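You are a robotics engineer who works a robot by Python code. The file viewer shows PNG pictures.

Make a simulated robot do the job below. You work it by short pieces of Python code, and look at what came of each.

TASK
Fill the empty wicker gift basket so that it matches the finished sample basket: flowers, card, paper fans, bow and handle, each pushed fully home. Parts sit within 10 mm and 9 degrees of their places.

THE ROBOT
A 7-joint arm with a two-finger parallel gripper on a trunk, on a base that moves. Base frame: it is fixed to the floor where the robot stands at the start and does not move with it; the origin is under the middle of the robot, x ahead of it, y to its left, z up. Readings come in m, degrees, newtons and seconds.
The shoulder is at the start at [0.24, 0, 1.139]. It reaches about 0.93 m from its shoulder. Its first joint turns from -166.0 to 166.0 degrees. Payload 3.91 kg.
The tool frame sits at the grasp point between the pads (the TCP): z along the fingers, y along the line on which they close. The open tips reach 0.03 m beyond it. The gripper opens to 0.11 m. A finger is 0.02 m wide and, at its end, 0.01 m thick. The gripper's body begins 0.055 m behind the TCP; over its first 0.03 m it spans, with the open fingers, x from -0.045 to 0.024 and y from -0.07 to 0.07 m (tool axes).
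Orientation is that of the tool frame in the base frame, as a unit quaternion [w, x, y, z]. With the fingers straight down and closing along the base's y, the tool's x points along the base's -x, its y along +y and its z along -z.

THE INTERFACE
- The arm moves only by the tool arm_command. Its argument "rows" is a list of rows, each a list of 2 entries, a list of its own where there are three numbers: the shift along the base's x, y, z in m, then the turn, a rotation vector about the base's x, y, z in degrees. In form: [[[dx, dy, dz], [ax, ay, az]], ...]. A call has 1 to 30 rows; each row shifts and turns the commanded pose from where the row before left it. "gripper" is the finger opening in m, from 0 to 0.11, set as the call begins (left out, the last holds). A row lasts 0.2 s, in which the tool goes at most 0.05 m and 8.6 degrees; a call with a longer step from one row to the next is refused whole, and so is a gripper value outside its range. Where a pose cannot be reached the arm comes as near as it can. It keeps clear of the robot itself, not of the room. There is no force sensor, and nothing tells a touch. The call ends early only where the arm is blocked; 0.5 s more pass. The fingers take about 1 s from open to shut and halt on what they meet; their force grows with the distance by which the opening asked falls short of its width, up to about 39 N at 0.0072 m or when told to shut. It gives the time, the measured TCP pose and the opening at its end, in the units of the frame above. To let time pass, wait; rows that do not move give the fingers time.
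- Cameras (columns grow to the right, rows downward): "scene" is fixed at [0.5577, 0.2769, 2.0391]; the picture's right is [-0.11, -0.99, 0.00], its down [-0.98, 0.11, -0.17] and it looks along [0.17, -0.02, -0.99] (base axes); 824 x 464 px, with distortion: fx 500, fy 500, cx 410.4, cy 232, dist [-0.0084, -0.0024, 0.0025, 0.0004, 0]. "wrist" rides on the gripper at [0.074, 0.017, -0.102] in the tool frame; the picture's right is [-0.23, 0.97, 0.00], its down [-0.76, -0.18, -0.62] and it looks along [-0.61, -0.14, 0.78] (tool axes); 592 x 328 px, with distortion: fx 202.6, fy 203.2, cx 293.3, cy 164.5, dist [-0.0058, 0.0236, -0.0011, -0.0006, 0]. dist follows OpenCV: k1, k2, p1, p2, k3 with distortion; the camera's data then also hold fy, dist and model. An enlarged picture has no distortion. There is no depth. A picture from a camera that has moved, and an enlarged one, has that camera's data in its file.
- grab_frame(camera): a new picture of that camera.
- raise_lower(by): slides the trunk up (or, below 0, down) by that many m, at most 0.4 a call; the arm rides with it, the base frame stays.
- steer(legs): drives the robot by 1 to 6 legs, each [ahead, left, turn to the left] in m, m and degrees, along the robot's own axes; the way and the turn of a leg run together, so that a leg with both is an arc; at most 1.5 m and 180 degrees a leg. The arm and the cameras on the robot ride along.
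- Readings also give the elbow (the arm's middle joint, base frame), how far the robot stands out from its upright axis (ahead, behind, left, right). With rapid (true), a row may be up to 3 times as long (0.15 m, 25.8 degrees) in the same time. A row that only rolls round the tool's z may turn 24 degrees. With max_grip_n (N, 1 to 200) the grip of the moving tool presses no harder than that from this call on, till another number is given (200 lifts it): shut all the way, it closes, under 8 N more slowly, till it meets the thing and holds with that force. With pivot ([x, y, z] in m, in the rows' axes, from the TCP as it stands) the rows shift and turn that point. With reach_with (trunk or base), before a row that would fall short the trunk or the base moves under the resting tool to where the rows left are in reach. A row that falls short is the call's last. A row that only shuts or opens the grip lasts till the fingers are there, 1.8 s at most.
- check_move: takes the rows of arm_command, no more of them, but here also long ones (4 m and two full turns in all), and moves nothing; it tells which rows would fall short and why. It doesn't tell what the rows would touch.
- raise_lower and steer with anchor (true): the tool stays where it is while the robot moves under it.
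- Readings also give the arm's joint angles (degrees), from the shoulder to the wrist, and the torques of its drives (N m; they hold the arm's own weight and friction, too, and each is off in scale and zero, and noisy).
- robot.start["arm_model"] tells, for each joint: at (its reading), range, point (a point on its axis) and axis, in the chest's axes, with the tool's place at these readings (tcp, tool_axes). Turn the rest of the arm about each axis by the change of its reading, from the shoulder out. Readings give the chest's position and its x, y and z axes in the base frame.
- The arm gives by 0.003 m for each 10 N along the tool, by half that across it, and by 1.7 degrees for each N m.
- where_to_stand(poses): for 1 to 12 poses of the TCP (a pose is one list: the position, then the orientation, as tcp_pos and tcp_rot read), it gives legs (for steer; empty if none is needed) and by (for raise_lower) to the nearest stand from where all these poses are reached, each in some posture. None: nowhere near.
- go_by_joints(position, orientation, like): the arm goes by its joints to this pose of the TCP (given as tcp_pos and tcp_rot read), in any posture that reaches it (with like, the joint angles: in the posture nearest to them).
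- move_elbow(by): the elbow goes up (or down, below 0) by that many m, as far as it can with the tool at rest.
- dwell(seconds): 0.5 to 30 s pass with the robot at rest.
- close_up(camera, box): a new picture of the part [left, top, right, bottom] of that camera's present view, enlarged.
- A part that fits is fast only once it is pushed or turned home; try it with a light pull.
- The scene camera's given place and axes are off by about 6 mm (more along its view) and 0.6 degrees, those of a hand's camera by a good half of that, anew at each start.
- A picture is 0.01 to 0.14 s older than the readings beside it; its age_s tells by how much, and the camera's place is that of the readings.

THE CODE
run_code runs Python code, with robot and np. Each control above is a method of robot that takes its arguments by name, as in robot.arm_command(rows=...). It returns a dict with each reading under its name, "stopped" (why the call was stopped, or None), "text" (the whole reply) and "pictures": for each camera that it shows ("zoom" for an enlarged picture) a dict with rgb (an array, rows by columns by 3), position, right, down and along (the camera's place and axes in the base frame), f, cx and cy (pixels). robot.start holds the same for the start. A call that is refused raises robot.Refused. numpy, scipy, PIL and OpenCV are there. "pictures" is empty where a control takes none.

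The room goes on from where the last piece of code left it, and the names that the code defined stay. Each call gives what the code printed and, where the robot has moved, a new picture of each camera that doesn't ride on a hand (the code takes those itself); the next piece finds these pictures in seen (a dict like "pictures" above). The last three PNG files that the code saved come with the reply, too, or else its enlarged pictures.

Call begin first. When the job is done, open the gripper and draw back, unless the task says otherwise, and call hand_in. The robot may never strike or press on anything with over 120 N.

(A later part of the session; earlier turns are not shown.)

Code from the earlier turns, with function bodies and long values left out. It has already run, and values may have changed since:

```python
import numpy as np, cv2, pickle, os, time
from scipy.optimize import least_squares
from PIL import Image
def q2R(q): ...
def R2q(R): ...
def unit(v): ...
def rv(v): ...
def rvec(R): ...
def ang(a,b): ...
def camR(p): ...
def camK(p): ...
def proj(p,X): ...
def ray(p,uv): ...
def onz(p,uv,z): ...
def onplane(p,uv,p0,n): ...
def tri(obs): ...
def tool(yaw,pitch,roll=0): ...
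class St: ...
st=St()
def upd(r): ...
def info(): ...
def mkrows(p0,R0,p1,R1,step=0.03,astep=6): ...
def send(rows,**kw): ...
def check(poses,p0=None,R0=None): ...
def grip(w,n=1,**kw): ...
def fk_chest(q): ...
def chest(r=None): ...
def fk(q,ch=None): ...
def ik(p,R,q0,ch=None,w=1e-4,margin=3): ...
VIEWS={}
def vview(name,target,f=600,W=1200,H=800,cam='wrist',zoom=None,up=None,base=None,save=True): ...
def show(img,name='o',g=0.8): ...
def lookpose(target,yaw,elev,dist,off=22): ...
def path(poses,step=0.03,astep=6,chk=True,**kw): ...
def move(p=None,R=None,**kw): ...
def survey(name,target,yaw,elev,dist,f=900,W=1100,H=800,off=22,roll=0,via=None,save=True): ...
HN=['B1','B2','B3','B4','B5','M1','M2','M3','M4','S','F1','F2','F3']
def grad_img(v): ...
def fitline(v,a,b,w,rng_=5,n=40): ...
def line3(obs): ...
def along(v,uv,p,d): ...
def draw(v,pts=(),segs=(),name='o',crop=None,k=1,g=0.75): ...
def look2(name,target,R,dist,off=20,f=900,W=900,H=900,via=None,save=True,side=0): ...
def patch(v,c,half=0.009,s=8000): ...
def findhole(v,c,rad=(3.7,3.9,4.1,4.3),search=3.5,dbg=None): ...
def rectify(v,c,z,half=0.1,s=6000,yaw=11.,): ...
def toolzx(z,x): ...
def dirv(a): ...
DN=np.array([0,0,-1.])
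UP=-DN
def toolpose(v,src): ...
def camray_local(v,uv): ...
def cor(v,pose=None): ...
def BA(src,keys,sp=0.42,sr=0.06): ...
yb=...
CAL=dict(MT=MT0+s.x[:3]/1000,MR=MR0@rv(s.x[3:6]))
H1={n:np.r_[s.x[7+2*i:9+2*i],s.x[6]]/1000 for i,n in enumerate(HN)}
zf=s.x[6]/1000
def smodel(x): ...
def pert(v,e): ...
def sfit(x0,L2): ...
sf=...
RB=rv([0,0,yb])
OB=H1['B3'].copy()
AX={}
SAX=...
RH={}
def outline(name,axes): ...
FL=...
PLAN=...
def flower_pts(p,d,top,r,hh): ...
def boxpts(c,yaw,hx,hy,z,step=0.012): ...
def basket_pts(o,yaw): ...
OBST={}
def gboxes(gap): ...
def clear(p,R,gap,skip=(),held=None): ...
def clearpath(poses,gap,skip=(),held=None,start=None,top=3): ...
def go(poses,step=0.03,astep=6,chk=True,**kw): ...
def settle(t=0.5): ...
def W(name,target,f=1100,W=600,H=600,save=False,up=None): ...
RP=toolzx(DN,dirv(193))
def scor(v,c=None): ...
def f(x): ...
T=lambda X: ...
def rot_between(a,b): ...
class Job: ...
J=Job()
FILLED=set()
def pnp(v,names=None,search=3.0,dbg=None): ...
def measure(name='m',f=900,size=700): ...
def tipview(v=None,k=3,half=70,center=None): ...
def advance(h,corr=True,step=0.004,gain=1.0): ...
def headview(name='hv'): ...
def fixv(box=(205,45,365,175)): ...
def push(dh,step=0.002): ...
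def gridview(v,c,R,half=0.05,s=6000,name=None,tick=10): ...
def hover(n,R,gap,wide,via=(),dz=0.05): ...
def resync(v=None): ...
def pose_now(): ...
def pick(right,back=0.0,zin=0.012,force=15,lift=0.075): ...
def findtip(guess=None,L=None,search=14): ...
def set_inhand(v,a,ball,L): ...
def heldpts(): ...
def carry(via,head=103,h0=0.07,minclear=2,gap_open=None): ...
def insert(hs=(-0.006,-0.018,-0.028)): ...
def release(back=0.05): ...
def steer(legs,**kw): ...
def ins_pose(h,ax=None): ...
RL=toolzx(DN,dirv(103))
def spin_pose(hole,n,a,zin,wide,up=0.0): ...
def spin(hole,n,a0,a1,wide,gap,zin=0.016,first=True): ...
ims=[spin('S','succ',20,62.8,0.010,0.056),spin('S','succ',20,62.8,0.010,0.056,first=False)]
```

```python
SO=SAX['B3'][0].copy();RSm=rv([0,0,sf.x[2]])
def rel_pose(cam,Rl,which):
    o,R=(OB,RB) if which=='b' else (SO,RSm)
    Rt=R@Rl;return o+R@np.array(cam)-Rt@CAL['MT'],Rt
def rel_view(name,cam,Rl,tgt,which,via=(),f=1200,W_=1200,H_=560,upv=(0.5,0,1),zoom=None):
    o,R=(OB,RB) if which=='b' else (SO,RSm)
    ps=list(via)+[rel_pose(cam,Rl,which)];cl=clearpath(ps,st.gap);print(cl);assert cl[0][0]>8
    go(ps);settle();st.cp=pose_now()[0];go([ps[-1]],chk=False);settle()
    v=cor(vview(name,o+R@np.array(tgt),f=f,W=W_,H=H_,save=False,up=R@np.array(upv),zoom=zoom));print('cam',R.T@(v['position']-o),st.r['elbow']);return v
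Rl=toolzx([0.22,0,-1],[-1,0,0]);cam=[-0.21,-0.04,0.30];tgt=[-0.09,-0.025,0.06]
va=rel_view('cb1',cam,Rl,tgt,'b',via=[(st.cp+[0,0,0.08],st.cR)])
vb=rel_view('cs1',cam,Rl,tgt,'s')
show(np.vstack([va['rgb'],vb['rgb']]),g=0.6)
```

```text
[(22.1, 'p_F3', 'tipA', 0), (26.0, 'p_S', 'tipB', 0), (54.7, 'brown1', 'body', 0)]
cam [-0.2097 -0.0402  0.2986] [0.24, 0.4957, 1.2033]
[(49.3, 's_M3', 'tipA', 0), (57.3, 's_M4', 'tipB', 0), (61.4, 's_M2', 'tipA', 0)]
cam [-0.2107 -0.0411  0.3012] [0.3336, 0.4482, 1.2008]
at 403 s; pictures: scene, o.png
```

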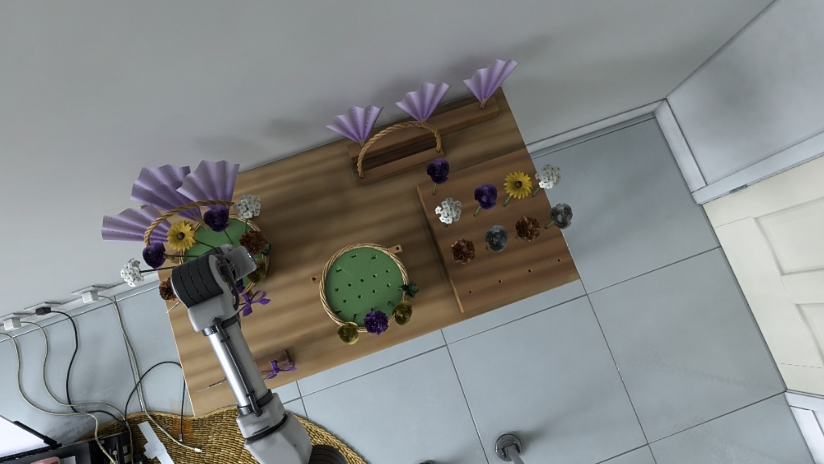

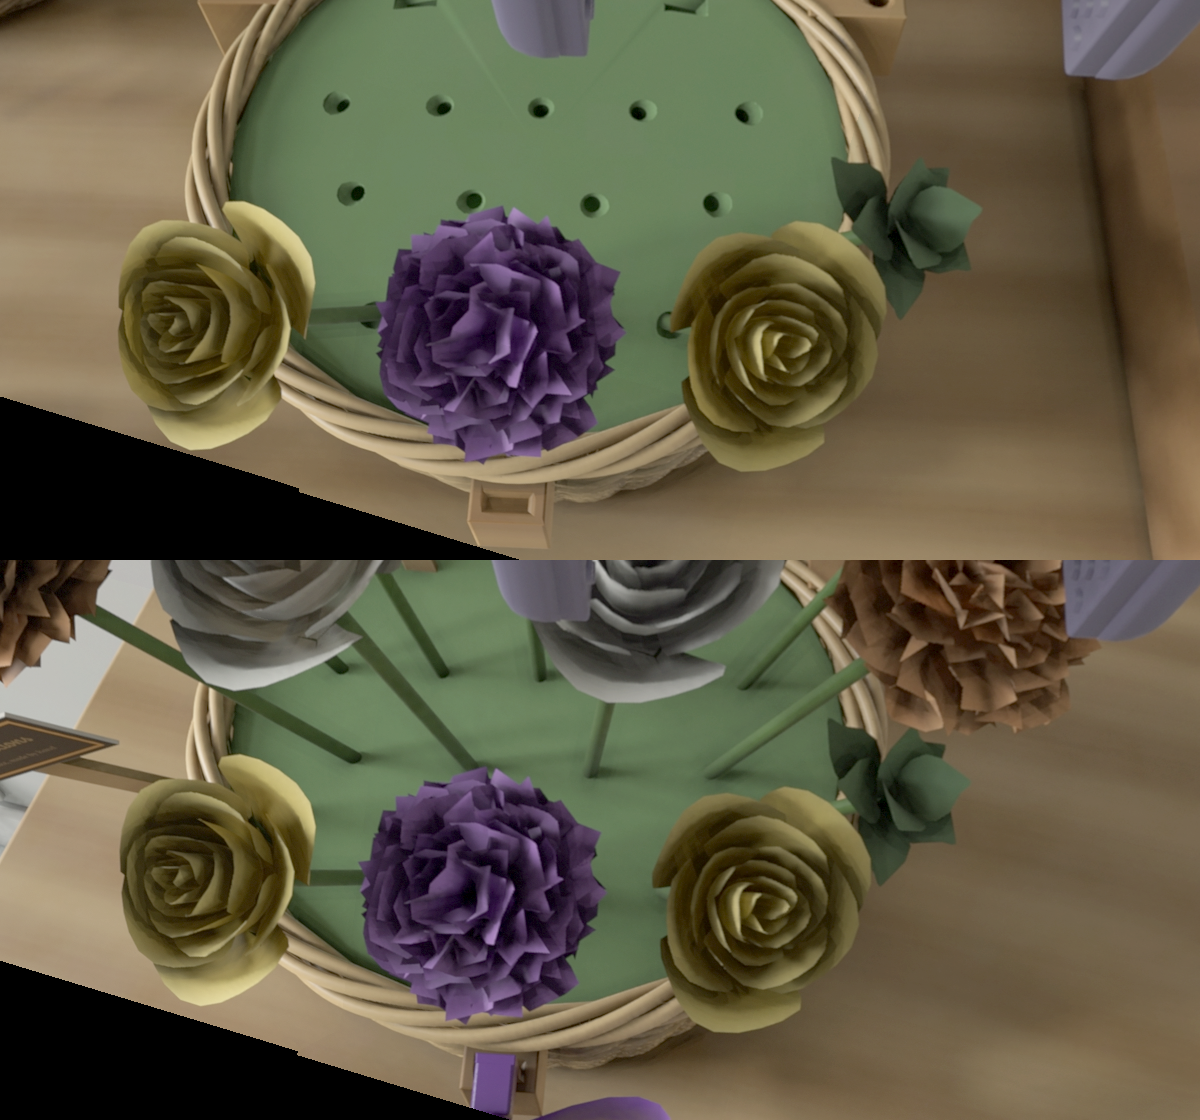

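```python
for n,w in (('brown1',.017),('grey1',.014),('brown2',.017),('grey2',.014)):
    for zin in (0.014,0.018,0.021):
        c=RH[n]+[0,0,FL[n]['top']-w+zin];print(n,zin,[(round(float(a)*1000,1),b,g) for a,b,g in clear(c,RL,0.068,skip=[n])[:2]])
PLAN.update(brown1='M4',grey1='M3',grey2='M2',brown2='M1')
_=hover('brown1',RL,0.068,0.017,via=[(np.array([0.56,0.5,1.12]),toolzx(DN,dirv(170))),(np.array([0.64,0.2,1.12]),RL)])
```

```text
brown1 0.014 [(7.1, 'white1', 'finA'), (30.0, 'purp1', 'body')]
brown1 0.018 [(7.1, 'white1', 'finA'), (31.6, 'purp1', 'body')]
brown1 0.021 [(7.1, 'white1', 'finA'), (33.0, 'purp1', 'body')]
grey1 0.014 [(5.5, 'purp1', 'finA'), (27.1, 'sun', 'body')]
grey1 0.018 [(5.5, 'purp1', 'finA'), (28.3, 'sun', 'body')]
grey1 0.021 [(5.5, 'purp1', 'finA'), (29.4, 'sun', 'body')]
brown2 0.014 [(-2.9, 'sun', 'body'), (30.1, 'purp1', 'body')]
brown2 0.018 [(-0.2, 'sun', 'body'), (31.7, 'purp1', 'body')]
brown2 0.021 [(2.4, 'sun', 'body'), (33.0, 'purp1', 'body')]
grey2 0.014 [(7.3, 'white2', 'finA'), (27.3, 'sun', 'body')]
grey2 0.018 [(7.3, 'white2', 'finA'), (28.5, 'sun', 'body')]
grey2 0.021 [(7.3, 'white2', 'finA'), (29.6, 'sun', 'body')]
path [(8.1, 'white1', 'finA', 3), (14.0, 'brown1', 'tipB', 3), (42.1, 'purp1', 'finA', 3)] grasp [(7.1, 'white1', 'finA', 0), (29.3, 'purp1', 'body', 0), (42.4, 'grey1', 'finA', 0)]
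offset [-0.4722 -2.417  -0.0361] q [-31.9  96.7  87.6  87.8 -96.6 -92.6  32.2] elbow [0.4148, 0.3757, 1.1876]
at 409 s; pictures: scene, o.png
```

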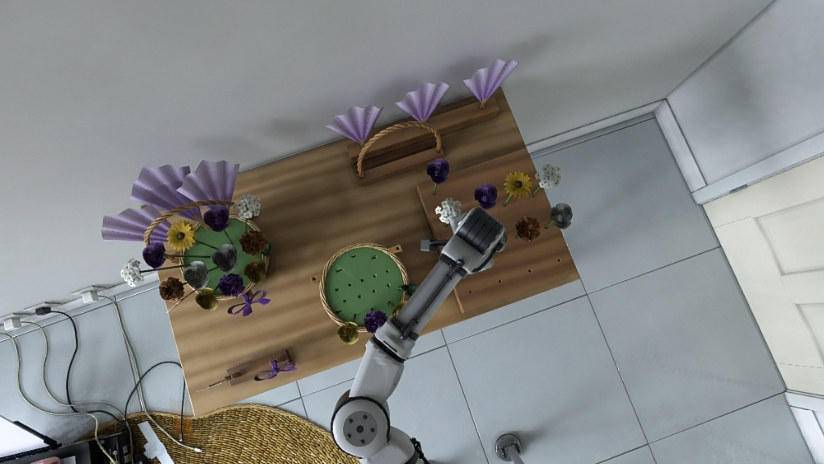

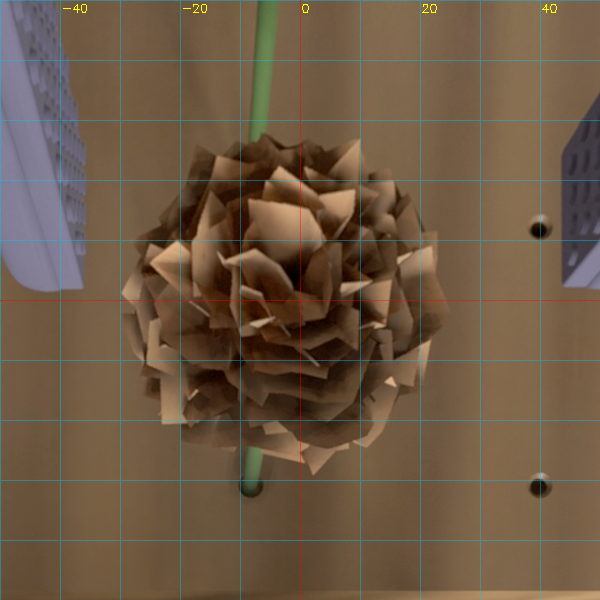

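```python
J.lean=np.array([0.0105,-0.0079,0])*0.135
pick(-1.8,0.5,zin=0.016);findtip()
```

```text
at grasp err [-0.6187 -0.0208 -1.3086]
gap 0.0564 0.0558 moved [ 0.0057  0.0039 -0.0029]
gap 0.0558
head [-1.   0.5  0. ] tip [  0.1  -1.1 180.5] tilt [ 0.4 -0.5]
score 1.50 1.17 width 18.8/17.9
at 420 s; pictures: scene, pk.png, tip.png
```

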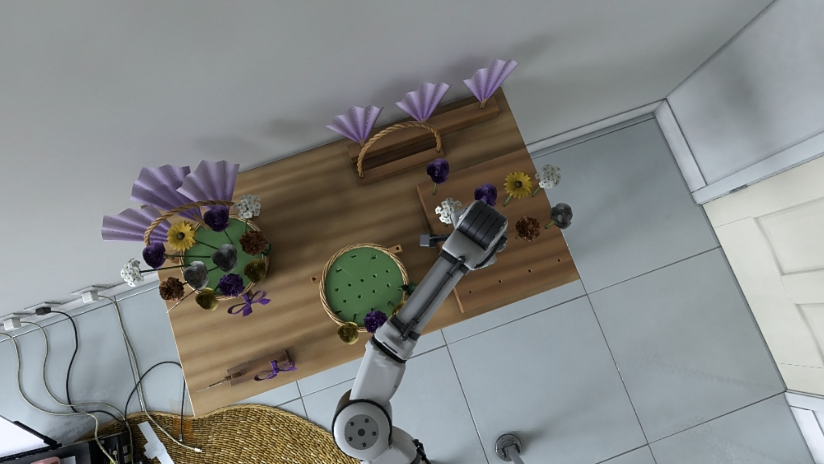

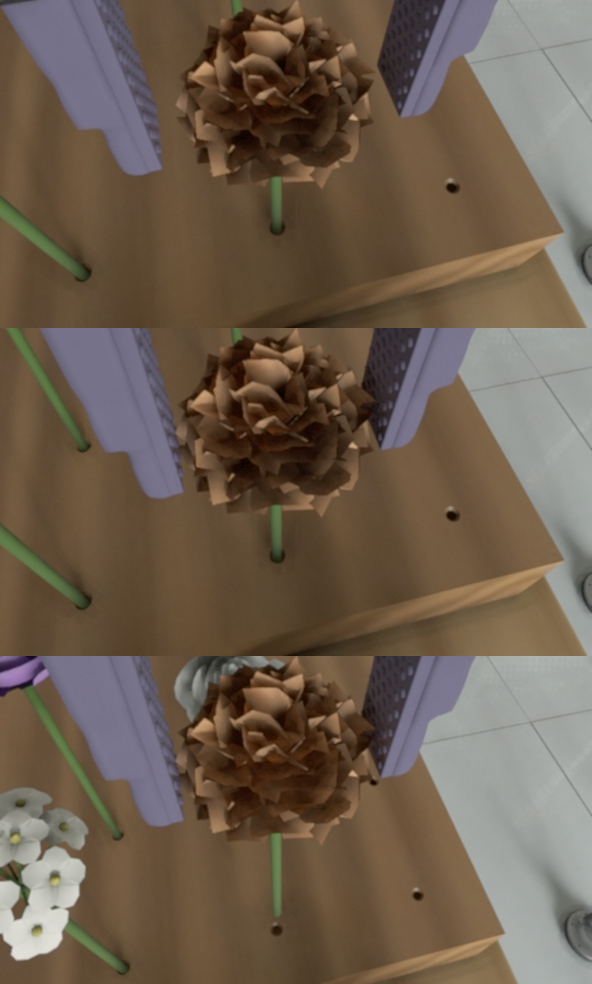

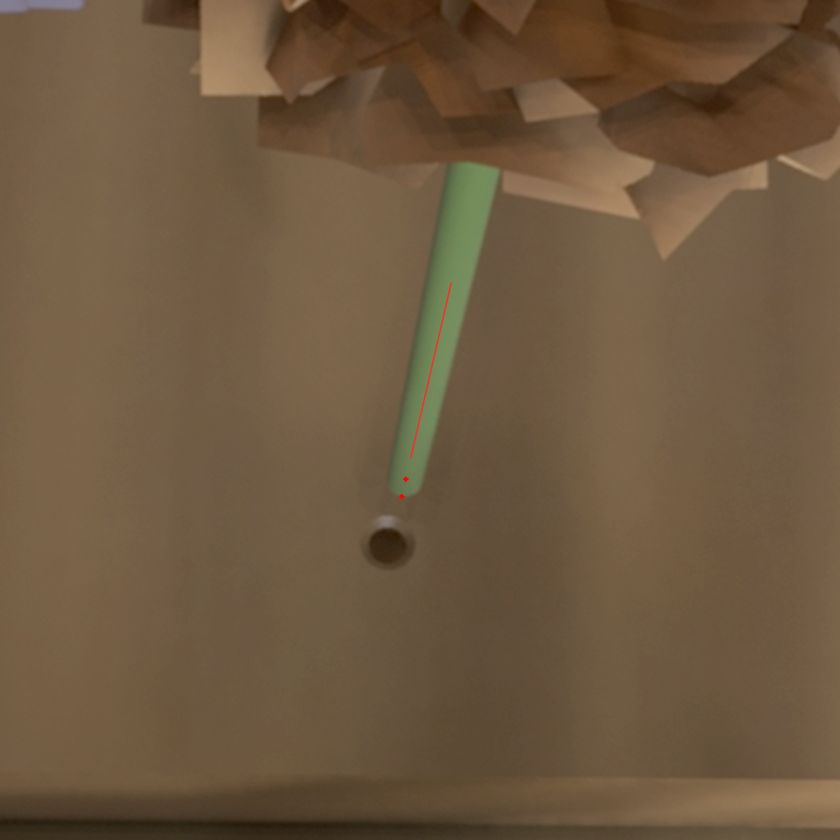

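```python
carry([(np.array([0.69,0.17,1.14]),RL)],h0=0.085)
```

```text
path [(8.2, 'p_S', 'held', 2), (21.2, 'basket', 'held', 2), (25.8, 'white1', 'tipA', 0)] 
insert [(8.2, 'p_S', 'held', 0), (24.5, 'p_F3', 'tipB', 0), (59.6, 'p_F2', 'tipB', 0)]
q [ -46.7  107.1   85.8  109.4  -87.4 -100.5   27. ] elbow [0.3415, 0.4291, 1.2479]
holes 6 res 0.04 shift [-2.8  0.2 -0. ] | h 26.0 lat(tool) [ 0.6 -4.1] ang 0.08 | lag 1.0 gap 55.8
OFF by [ 4.1 -0.3 -2.3] [-0.03 -0.09  0.55]
holes 5 res 0.08 shift [-2.3  0.1  0.2] | h 12.1 lat(tool) [-1.3  0.3] ang 0.05 | lag -0.9 gap 55.8
holes 5 res 0.06 shift [-2.7  1.  -0. ] | h 6.3 lat(tool) [0.4 0.6] ang 0.06 | lag 0.3 gap 55.8
at 426 s; pictures: scene, o.png
```

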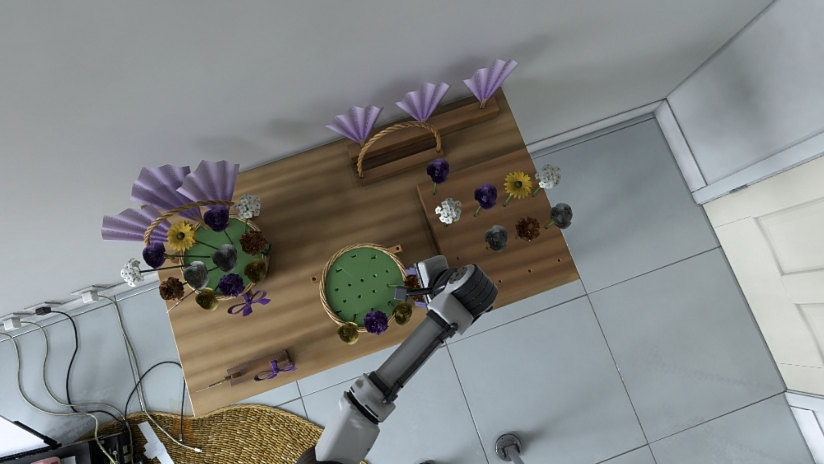

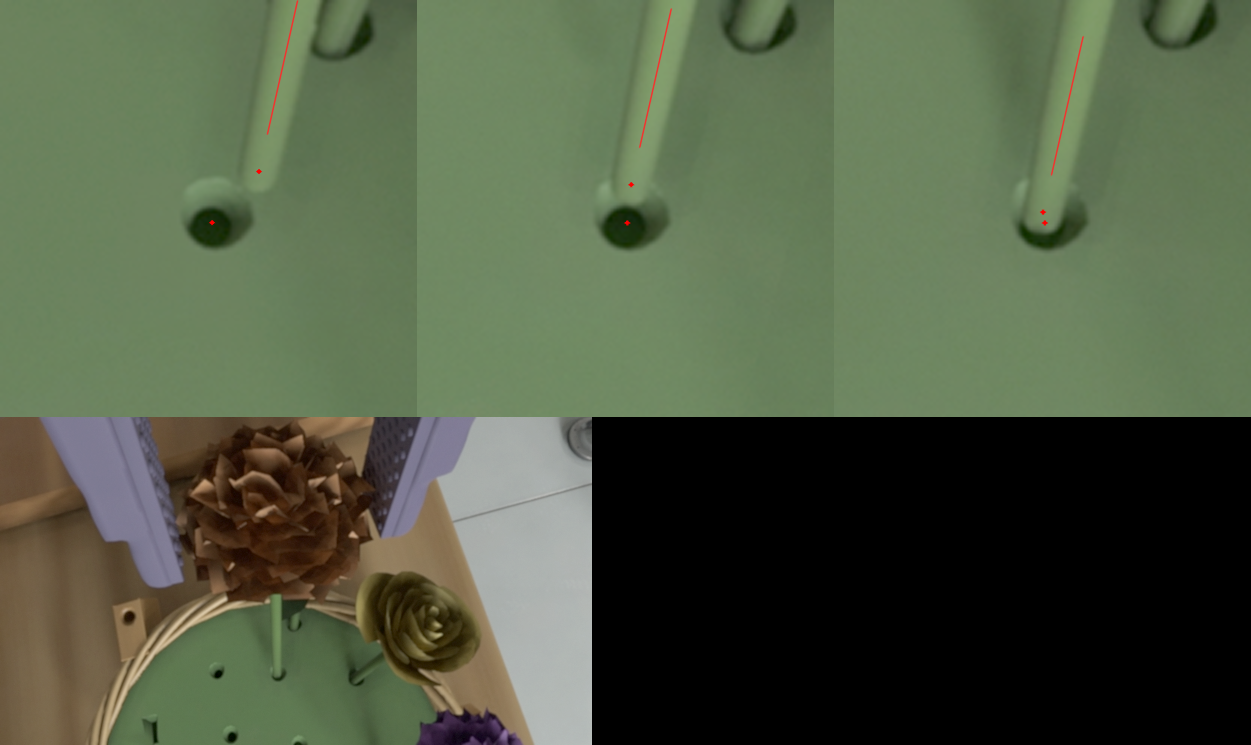

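```python
lib12=r'''
def move_basket(dx,dy,dyaw):
    global OB,RB,yb
    Rz=rv([0,0,dyaw]);c=OB.copy();F=lambda X:c+Rz@(X-c)+np.array([dx,dy,0])
    for n in HN: H1[n]=F(H1[n]);AX[n]=(F(AX[n][0]),Rz@AX[n][1])
    for n in OBST:
        if n.startswith('p_') or n=='basket': OBST[n]=np.c_[np.array([F(x) for x in OBST[n][:,:3]]),OBST[n][:,3]]
    OB=F(OB);RB=Rz@RB;yb+=dyaw
    if getattr(J,'hole',None) in AX: J.ax=AX[J.hole]
def register(v,search=5,apply=True,gain=1.0):
    A=[];B=[]
    for n in HN:
        if n in FILLED: continue
        uv=proj(v,H1[n]);H_,W_=v['rgb'].shape[:2]
        if not(15<uv[0]<W_-15 and 15<uv[1]<H_-15): continue
        uv,sc,_=findhole(v,H1[n],search=search)
        if sc>0.58: A.append(H1[n]-OB);B.append(onz(v,uv,zf)-OB)
    A=np.array(A);B=np.array(B)
    s=least_squares(lambda x:np.r_[((A@rv([0,0,x[2]]).T+[x[0]/1000,x[1]/1000,0]-B)[:,:2]*1e4).ravel(),x[2]/1.0],np.zeros(3),loss='soft_l1')
    print('basket moved',s.x.round(2),'n',len(A),'res',np.abs(s.fun[:-1]).max().round(1)/10)
    if apply: move_basket(*(s.x*[.001,.001,1]*gain))
def insert(hs=(-0.006,-0.018,-0.028),over=0.0025):
    ims=[];fx=[]
    for h in hs:
        advance(h,gain=0.7);measure();ims.append(tipview())
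        if J.m['h']-h>0.003: print('LAGGING');break
    else:
        fx.append(fixv());push(J.m['h']+0.0328+over);measure();fx.append(fixv())
    im=np.hstack(ims)
    if fx:
        f=(255*(np.hstack(fx)/255.)**.7).astype('u1');w=max(f.shape[1],im.shape[1])
        im=np.vstack([np.pad(a,((0,0),(0,w-a.shape[1]),(0,0))) for a in (im,f)])
    Image.fromarray(im).save('o.png')
'''
open('lib12.py','w').write(lib12);exec(lib12)
register(cor(VIEWS['m']));measure();st.cp=J.m['p'].copy()
insert()
```

```text
basket moved [ 1.56 -0.63  0.77] n 5 res 0.13999999999999999
holes 5 res 0.01 shift [ 0.1  0.  -0.2] | h 6.1 lat(tool) [0.5 0.4] ang 0.20 | lag 0.3 gap 55.8
holes 5 res 0.03 shift [-0.1 -0.9  0.4] | h -8.2 lat(tool) [-0.7  0.4] ang 0.08 | lag -2.2 gap 55.8
holes 5 res 0.02 shift [ 0.3 -0.4 -0.9] | h -16.1 lat(tool) [-1.1 -0.1] ang 0.25 | lag -0.3 gap 55.8
holes 5 res 0.02 shift [ 0.4 -1.2  0.3] | h -27.8 lat(tool) [-0.4  0.4] ang 0.17 | lag -0.1 gap 55.8
holes 5 res 0.01 shift [ 0.9 -0.1 -0.1] | h -32.9 lat(tool) [-0.2  0.4] ang 0.13 | lag 2.3 gap 55.8
at 432 s; pictures: scene, o.png
```

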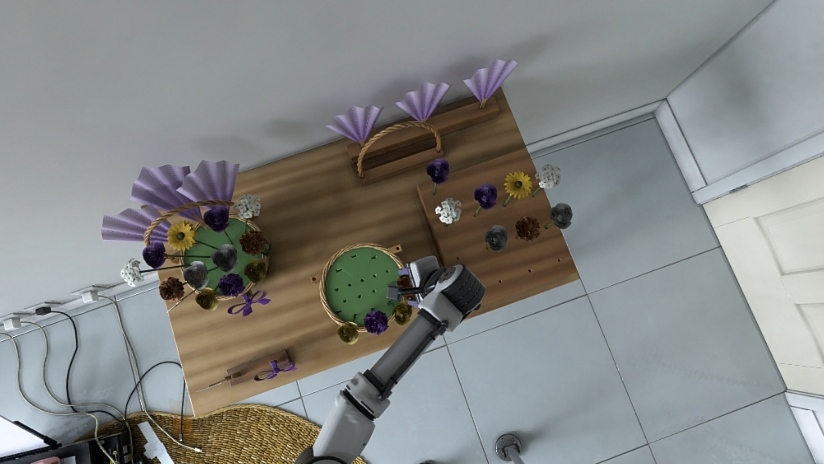

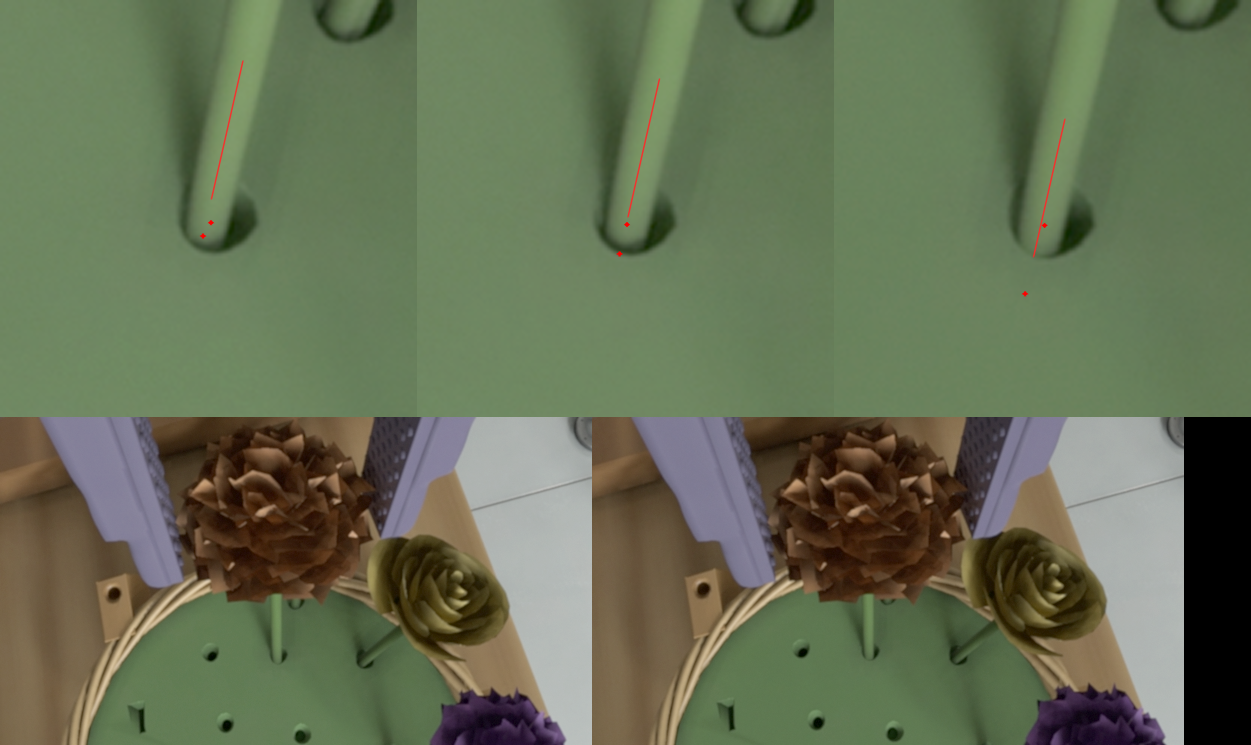

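```python
J.open=0.070;release()
_=hover('grey1',RL,0.068,0.014,via=[(st.cp+[0,0,0.05],st.cR)])
```

```text
path [(4.7, 'purp1', 'finA', 2), (17.4, 'grey1', 'tipA', 2), (30.0, 'p_M4', 'tipB', 0)] grasp [(5.5, 'purp1', 'finA', 0), (26.7, 'sun', 'body', 0), (37.9, 'white1', 'body', 0)]
offset [ 1.7219 -2.302   0.0617] q [-21.   96.2  86.2  80.7 -95.5 -94.8  28. ] elbow [0.4512, 0.3183, 1.1823]
at 439 s; pictures: scene, rel.png, o.png
```

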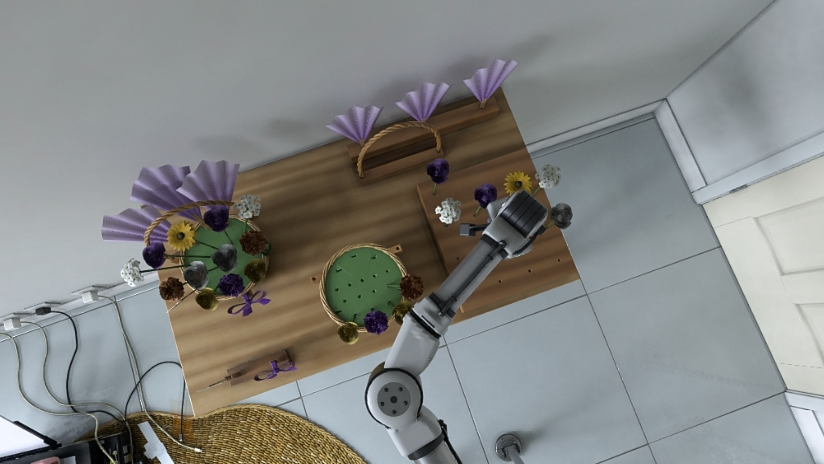

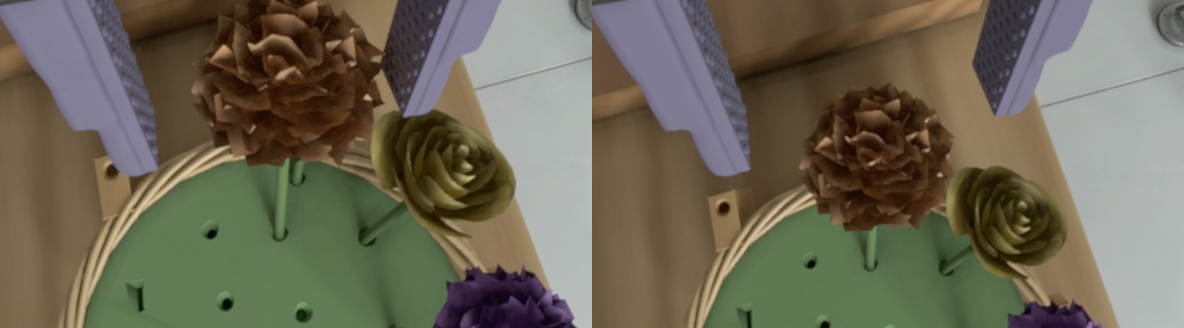

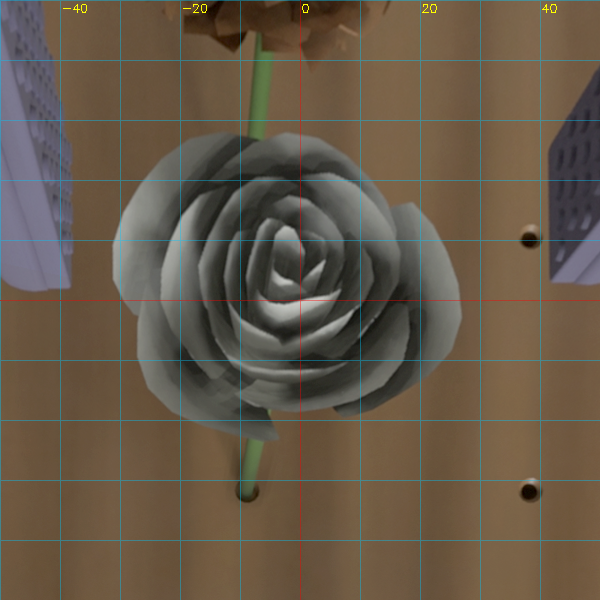

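```python
pick(-1.9,2.0,zin=0.015);findtip()
```

```text
at grasp err [-0.6037  0.7847 -2.0495]
gap 0.0572 0.0568 moved [-0.0001  0.0036  0.0473]
gap 0.0568
head [-0.3  0.7  0. ] tip [  0.8  -1.3 184.8] tilt [ 0.3 -0.6]
score 1.50 1.09 width 21.3/17.7
at 450 s; pictures: scene, pk.png, tip.png
```

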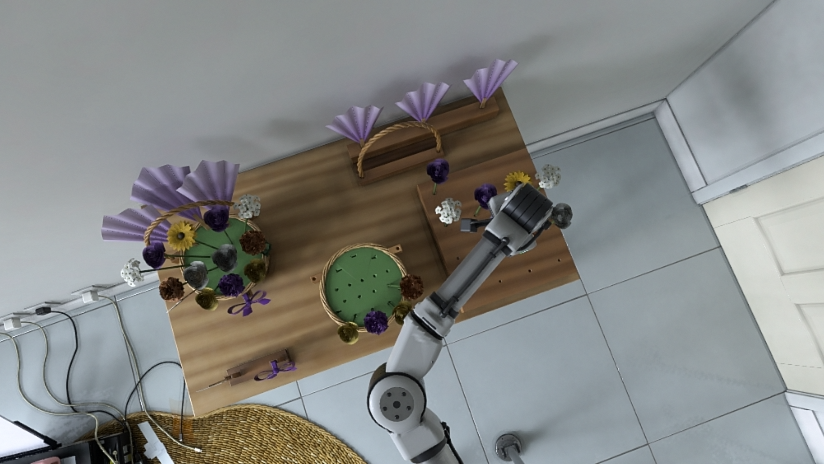

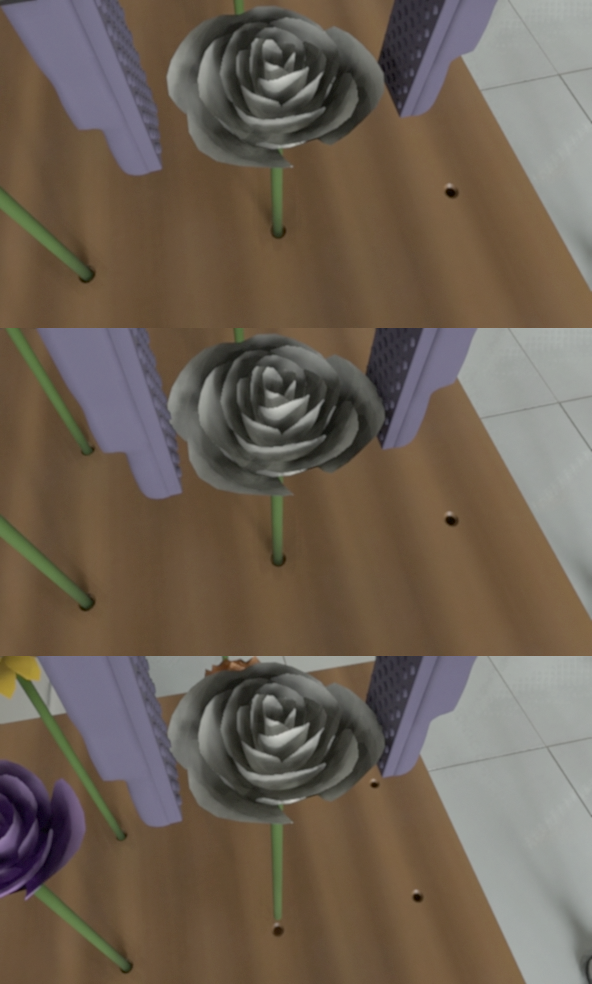

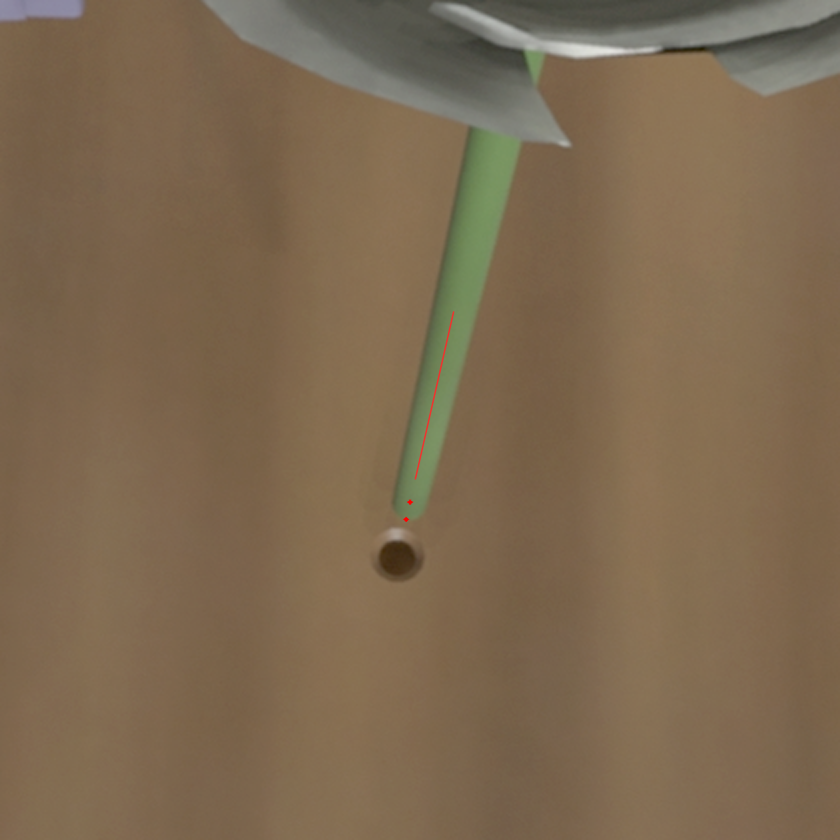

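```python
carry([(np.array([0.705,0.09,1.145]),RL),(np.array([0.69,0.345,1.145]),RL)],h0=0.07,gap_open=0.074)
```

```text
path [(20.3, 'purp1', 'tipA', 0), (23.2, 'basket', 'held', 3), (28.1, 'p_M4', 'held', 1)] 
insert [(9.6, 'p_M4', 'held', 0), (22.8, 'p_F3', 'tipB', 0), (25.8, 'p_F2', 'tipB', 0)]
q [-62.5 100.3  76.4 111.2 -89.6 -95.7  38.4] elbow [0.2622, 0.4863, 1.2065]
holes 7 res 0.02 shift [ 0.1 -0.5  0.4] | h 26.0 lat(tool) [ 0.8 -1.2] ang 0.19 | lag 1.0 gap 56.8
holes 7 res 0.02 shift [-0.3 -0.6  0. ] | h 13.2 lat(tool) [-0.8 -0. ] ang 0.34 | lag 0.2 gap 56.8
holes 7 res 0.04 shift [-0.5 -1.   0.3] | h 5.0 lat(tool) [ 0.3 -0.2] ang 0.18 | lag 0.2 gap 56.8
at 458 s; pictures: scene, o.png
```

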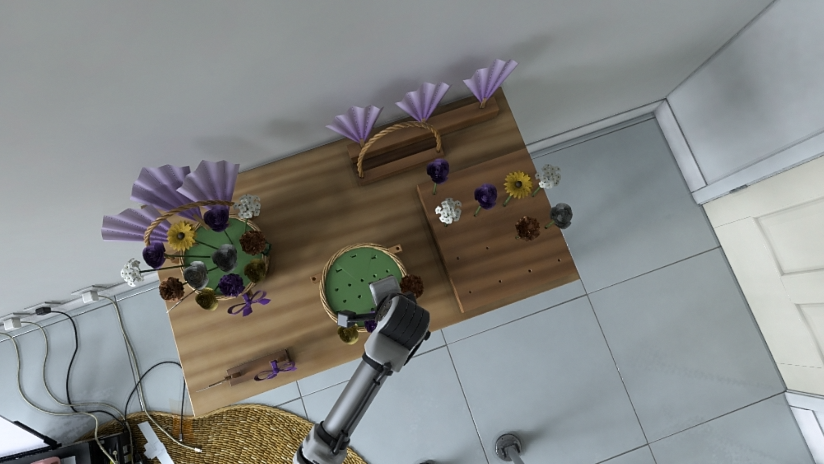

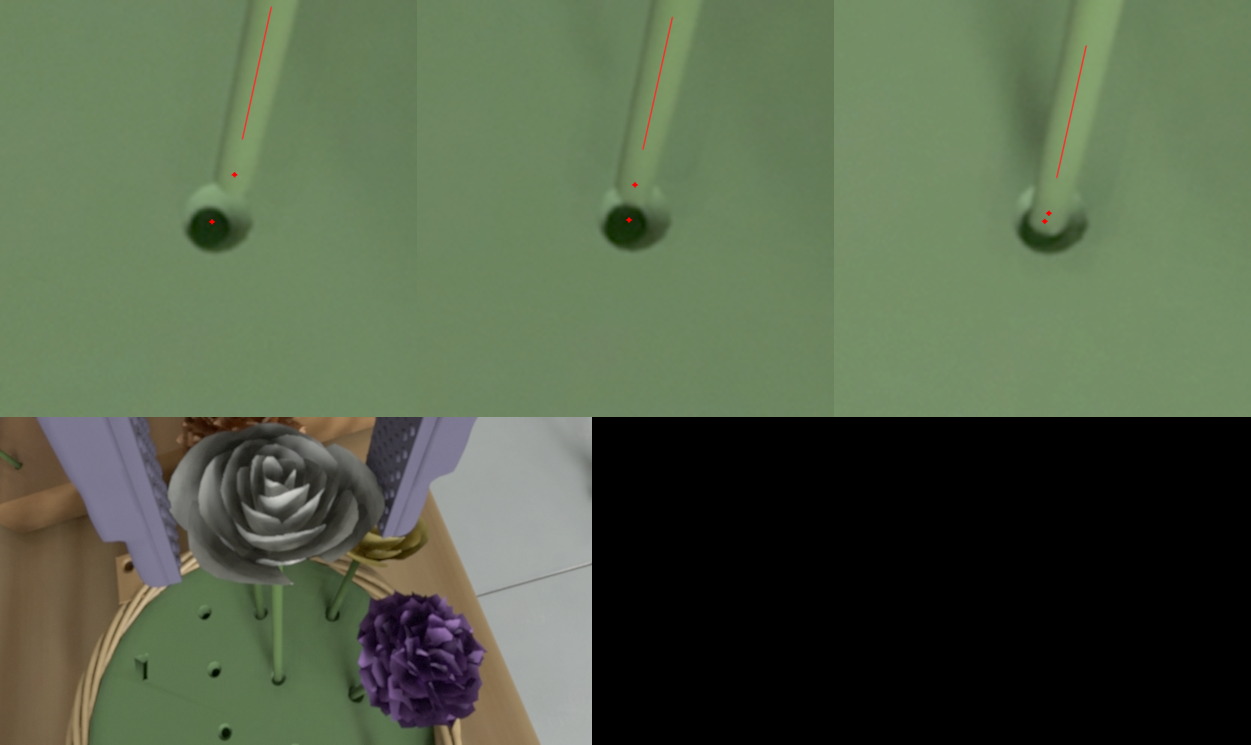

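```python
insert();os.replace('o.png','ins.png')
assert J.m['h']<-0.031
J.open=0.076;release()
_=hover('grey2',RL,0.069,0.014,via=[(st.cp+[0,0,0.05],st.cR),(np.array([0.68,0.0,1.11]),RL)])
```

```text
holes 6 res 0.04 shift [ 0.1 -1.  -0. ] | h -7.0 lat(tool) [ 0.7 -0. ] ang 0.03 | lag -0.9 gap 56.8
holes 6 res 0.04 shift [-0.5 -1.6  0.5] | h -17.8 lat(tool) [-0.2 -0.2] ang 0.24 | lag -0.7 gap 56.8
holes 5 res 0.01 shift [ 0.4 -0.7  0.1] | h -28.0 lat(tool) [-0.7 -0.3] ang 0.29 | lag -0.7 gap 56.8
holes 6 res 0.03 shift [ 0.6 -0.3 -0.3] | h -32.9 lat(tool) [-1.1 -0.3] ang 0.27 | lag 1.7 gap 56.8
path [(7.3, 'white2', 'tipA', 3), (19.1, 'grey2', 'tipB', 3), (34.8, 'p_M3', 'tipB', 0)] grasp [(6.8, 'white2', 'finA', 0), (26.9, 'sun', 'body', 0), (44.5, 'brown2', 'tipA', 0)]
offset [-0.6246 -1.6304  1.2251] q [  2.1  97.2  89.3  59.4 -95.6 -94.1  26.6] elbow [0.4889, 0.1794, 1.1851]
at 473 s; pictures: scene, ins.png, rel.png, o.png
```

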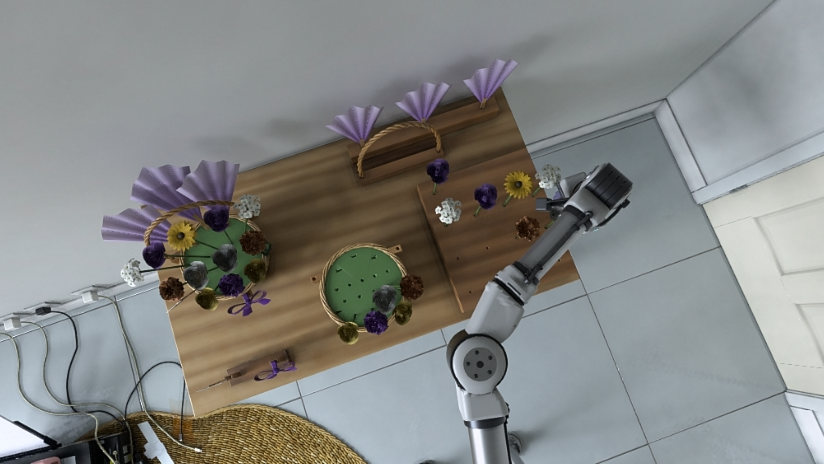

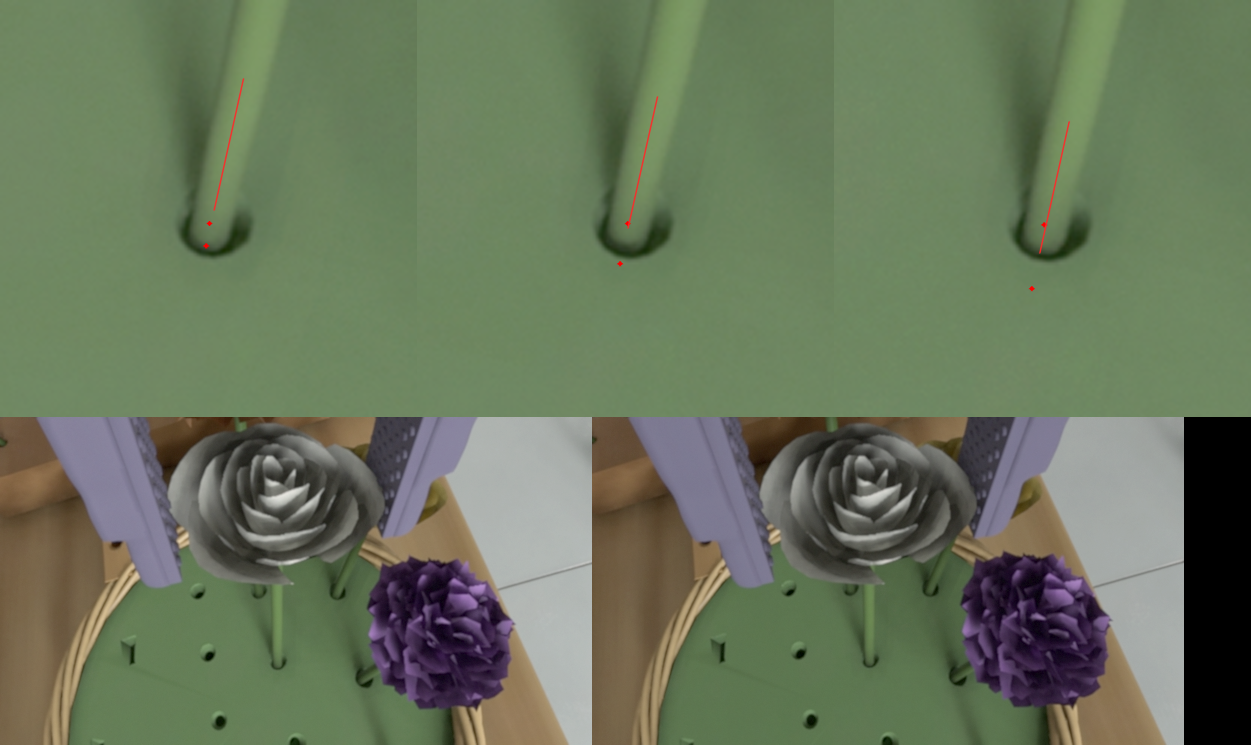

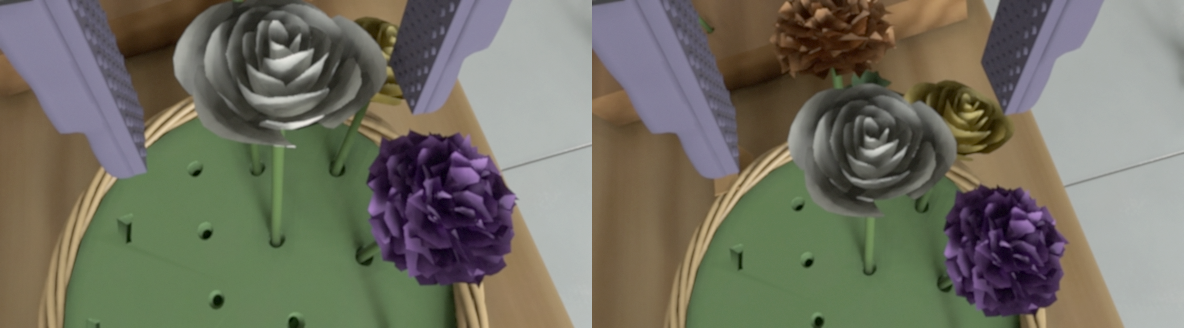

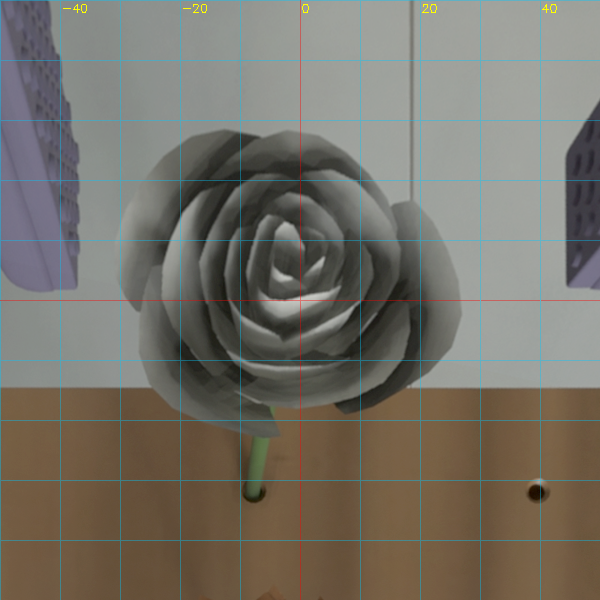

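```python
pick(-1.8,2.0,zin=0.015);findtip()
```

```text
at grasp err [ 0.7046  0.2174 -0.528 ]
gap 0.0573 0.0571 moved [-0.0572 -0.0357 -0.0103]
gap 0.0571
head [0.6 0.6 0. ] tip [  1.5  -3.7 186.2] tilt [ 0.3 -1.3]
score 1.50 1.11 width 18.5/17.6
at 483 s; pictures: scene, pk.png, tip.png
```

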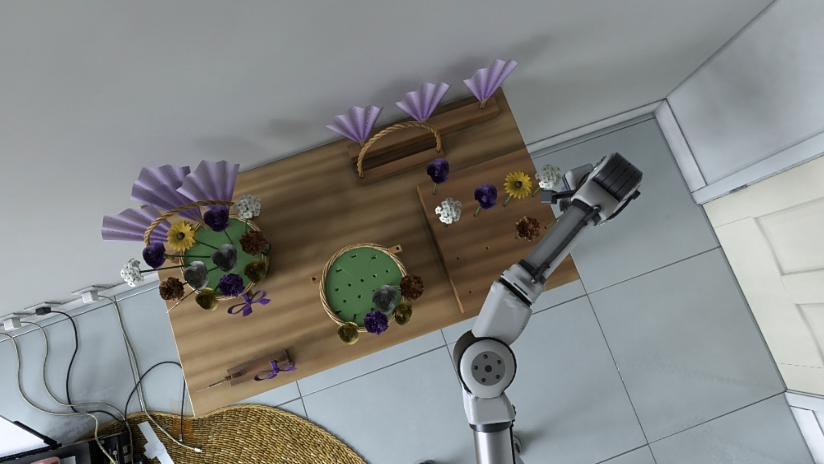

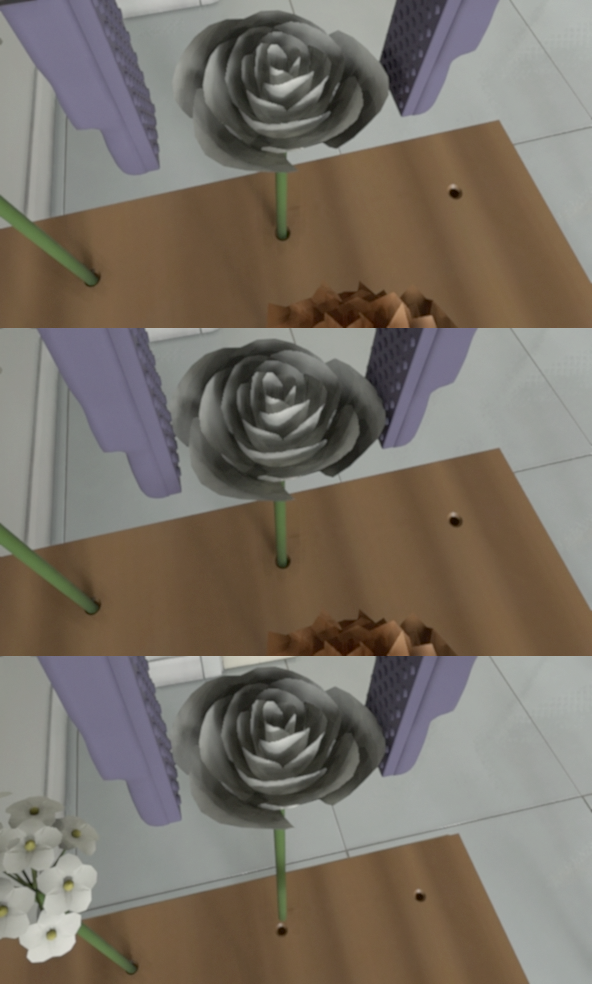

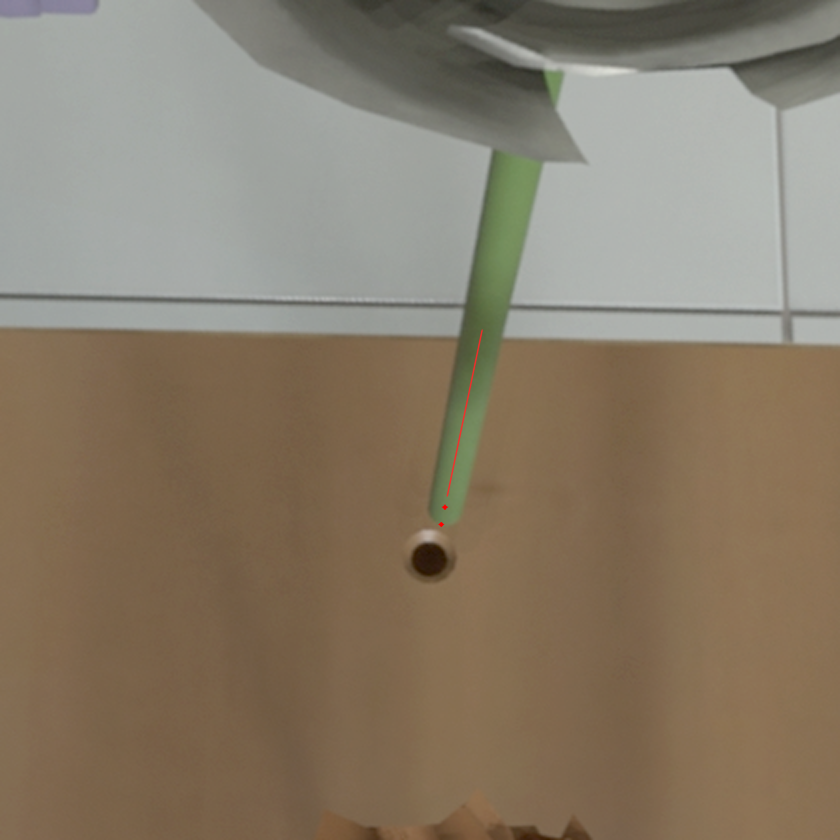

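```python
carry([(np.array([0.67,-0.085,1.145]),RL),(np.array([0.66,0.06,1.145]),RL),(np.array([0.70,0.2,1.145]),RL),(np.array([0.685,0.385,1.145]),RL)],h0=0.07,gap_open=0.076)
```

```text
path [(23.1, 'basket', 'held', 5), (25.9, 'p_M4', 'held', 3), (29.5, 'p_F2', 'held', 5)] 
insert [(11.0, 'p_M3', 'held', 0), (23.6, 'p_F1', 'tipB', 0), (26.7, 'p_F2', 'tipB', 0)]
q [-74.4  93.4  72.8 106.4 -95.7 -89.5  54.8] elbow [0.1894, 0.5116, 1.1742]
holes 7 res 0.03 shift [ 0.1 -0.3  0.3] | h 28.4 lat(tool) [-1.7  1.8] ang 0.24 | lag 3.4 gap 0.0
OFF by [-0.2  1.1 -5.3] [-0.19  0.07  0.13]
holes 7 res 0.03 shift [-0.1 -0.6  0.3] | h 9.1 lat(tool) [ 0.2 -1.1] ang 0.24 | lag -3.9 gap 0.0
holes 7 res 0.02 shift [-0.9 -0.7 -0. ] | h 5.5 lat(tool) [0.  0.1] ang 0.20 | lag -3.4 gap 0.0
at 493 s; pictures: scene, o.png
```

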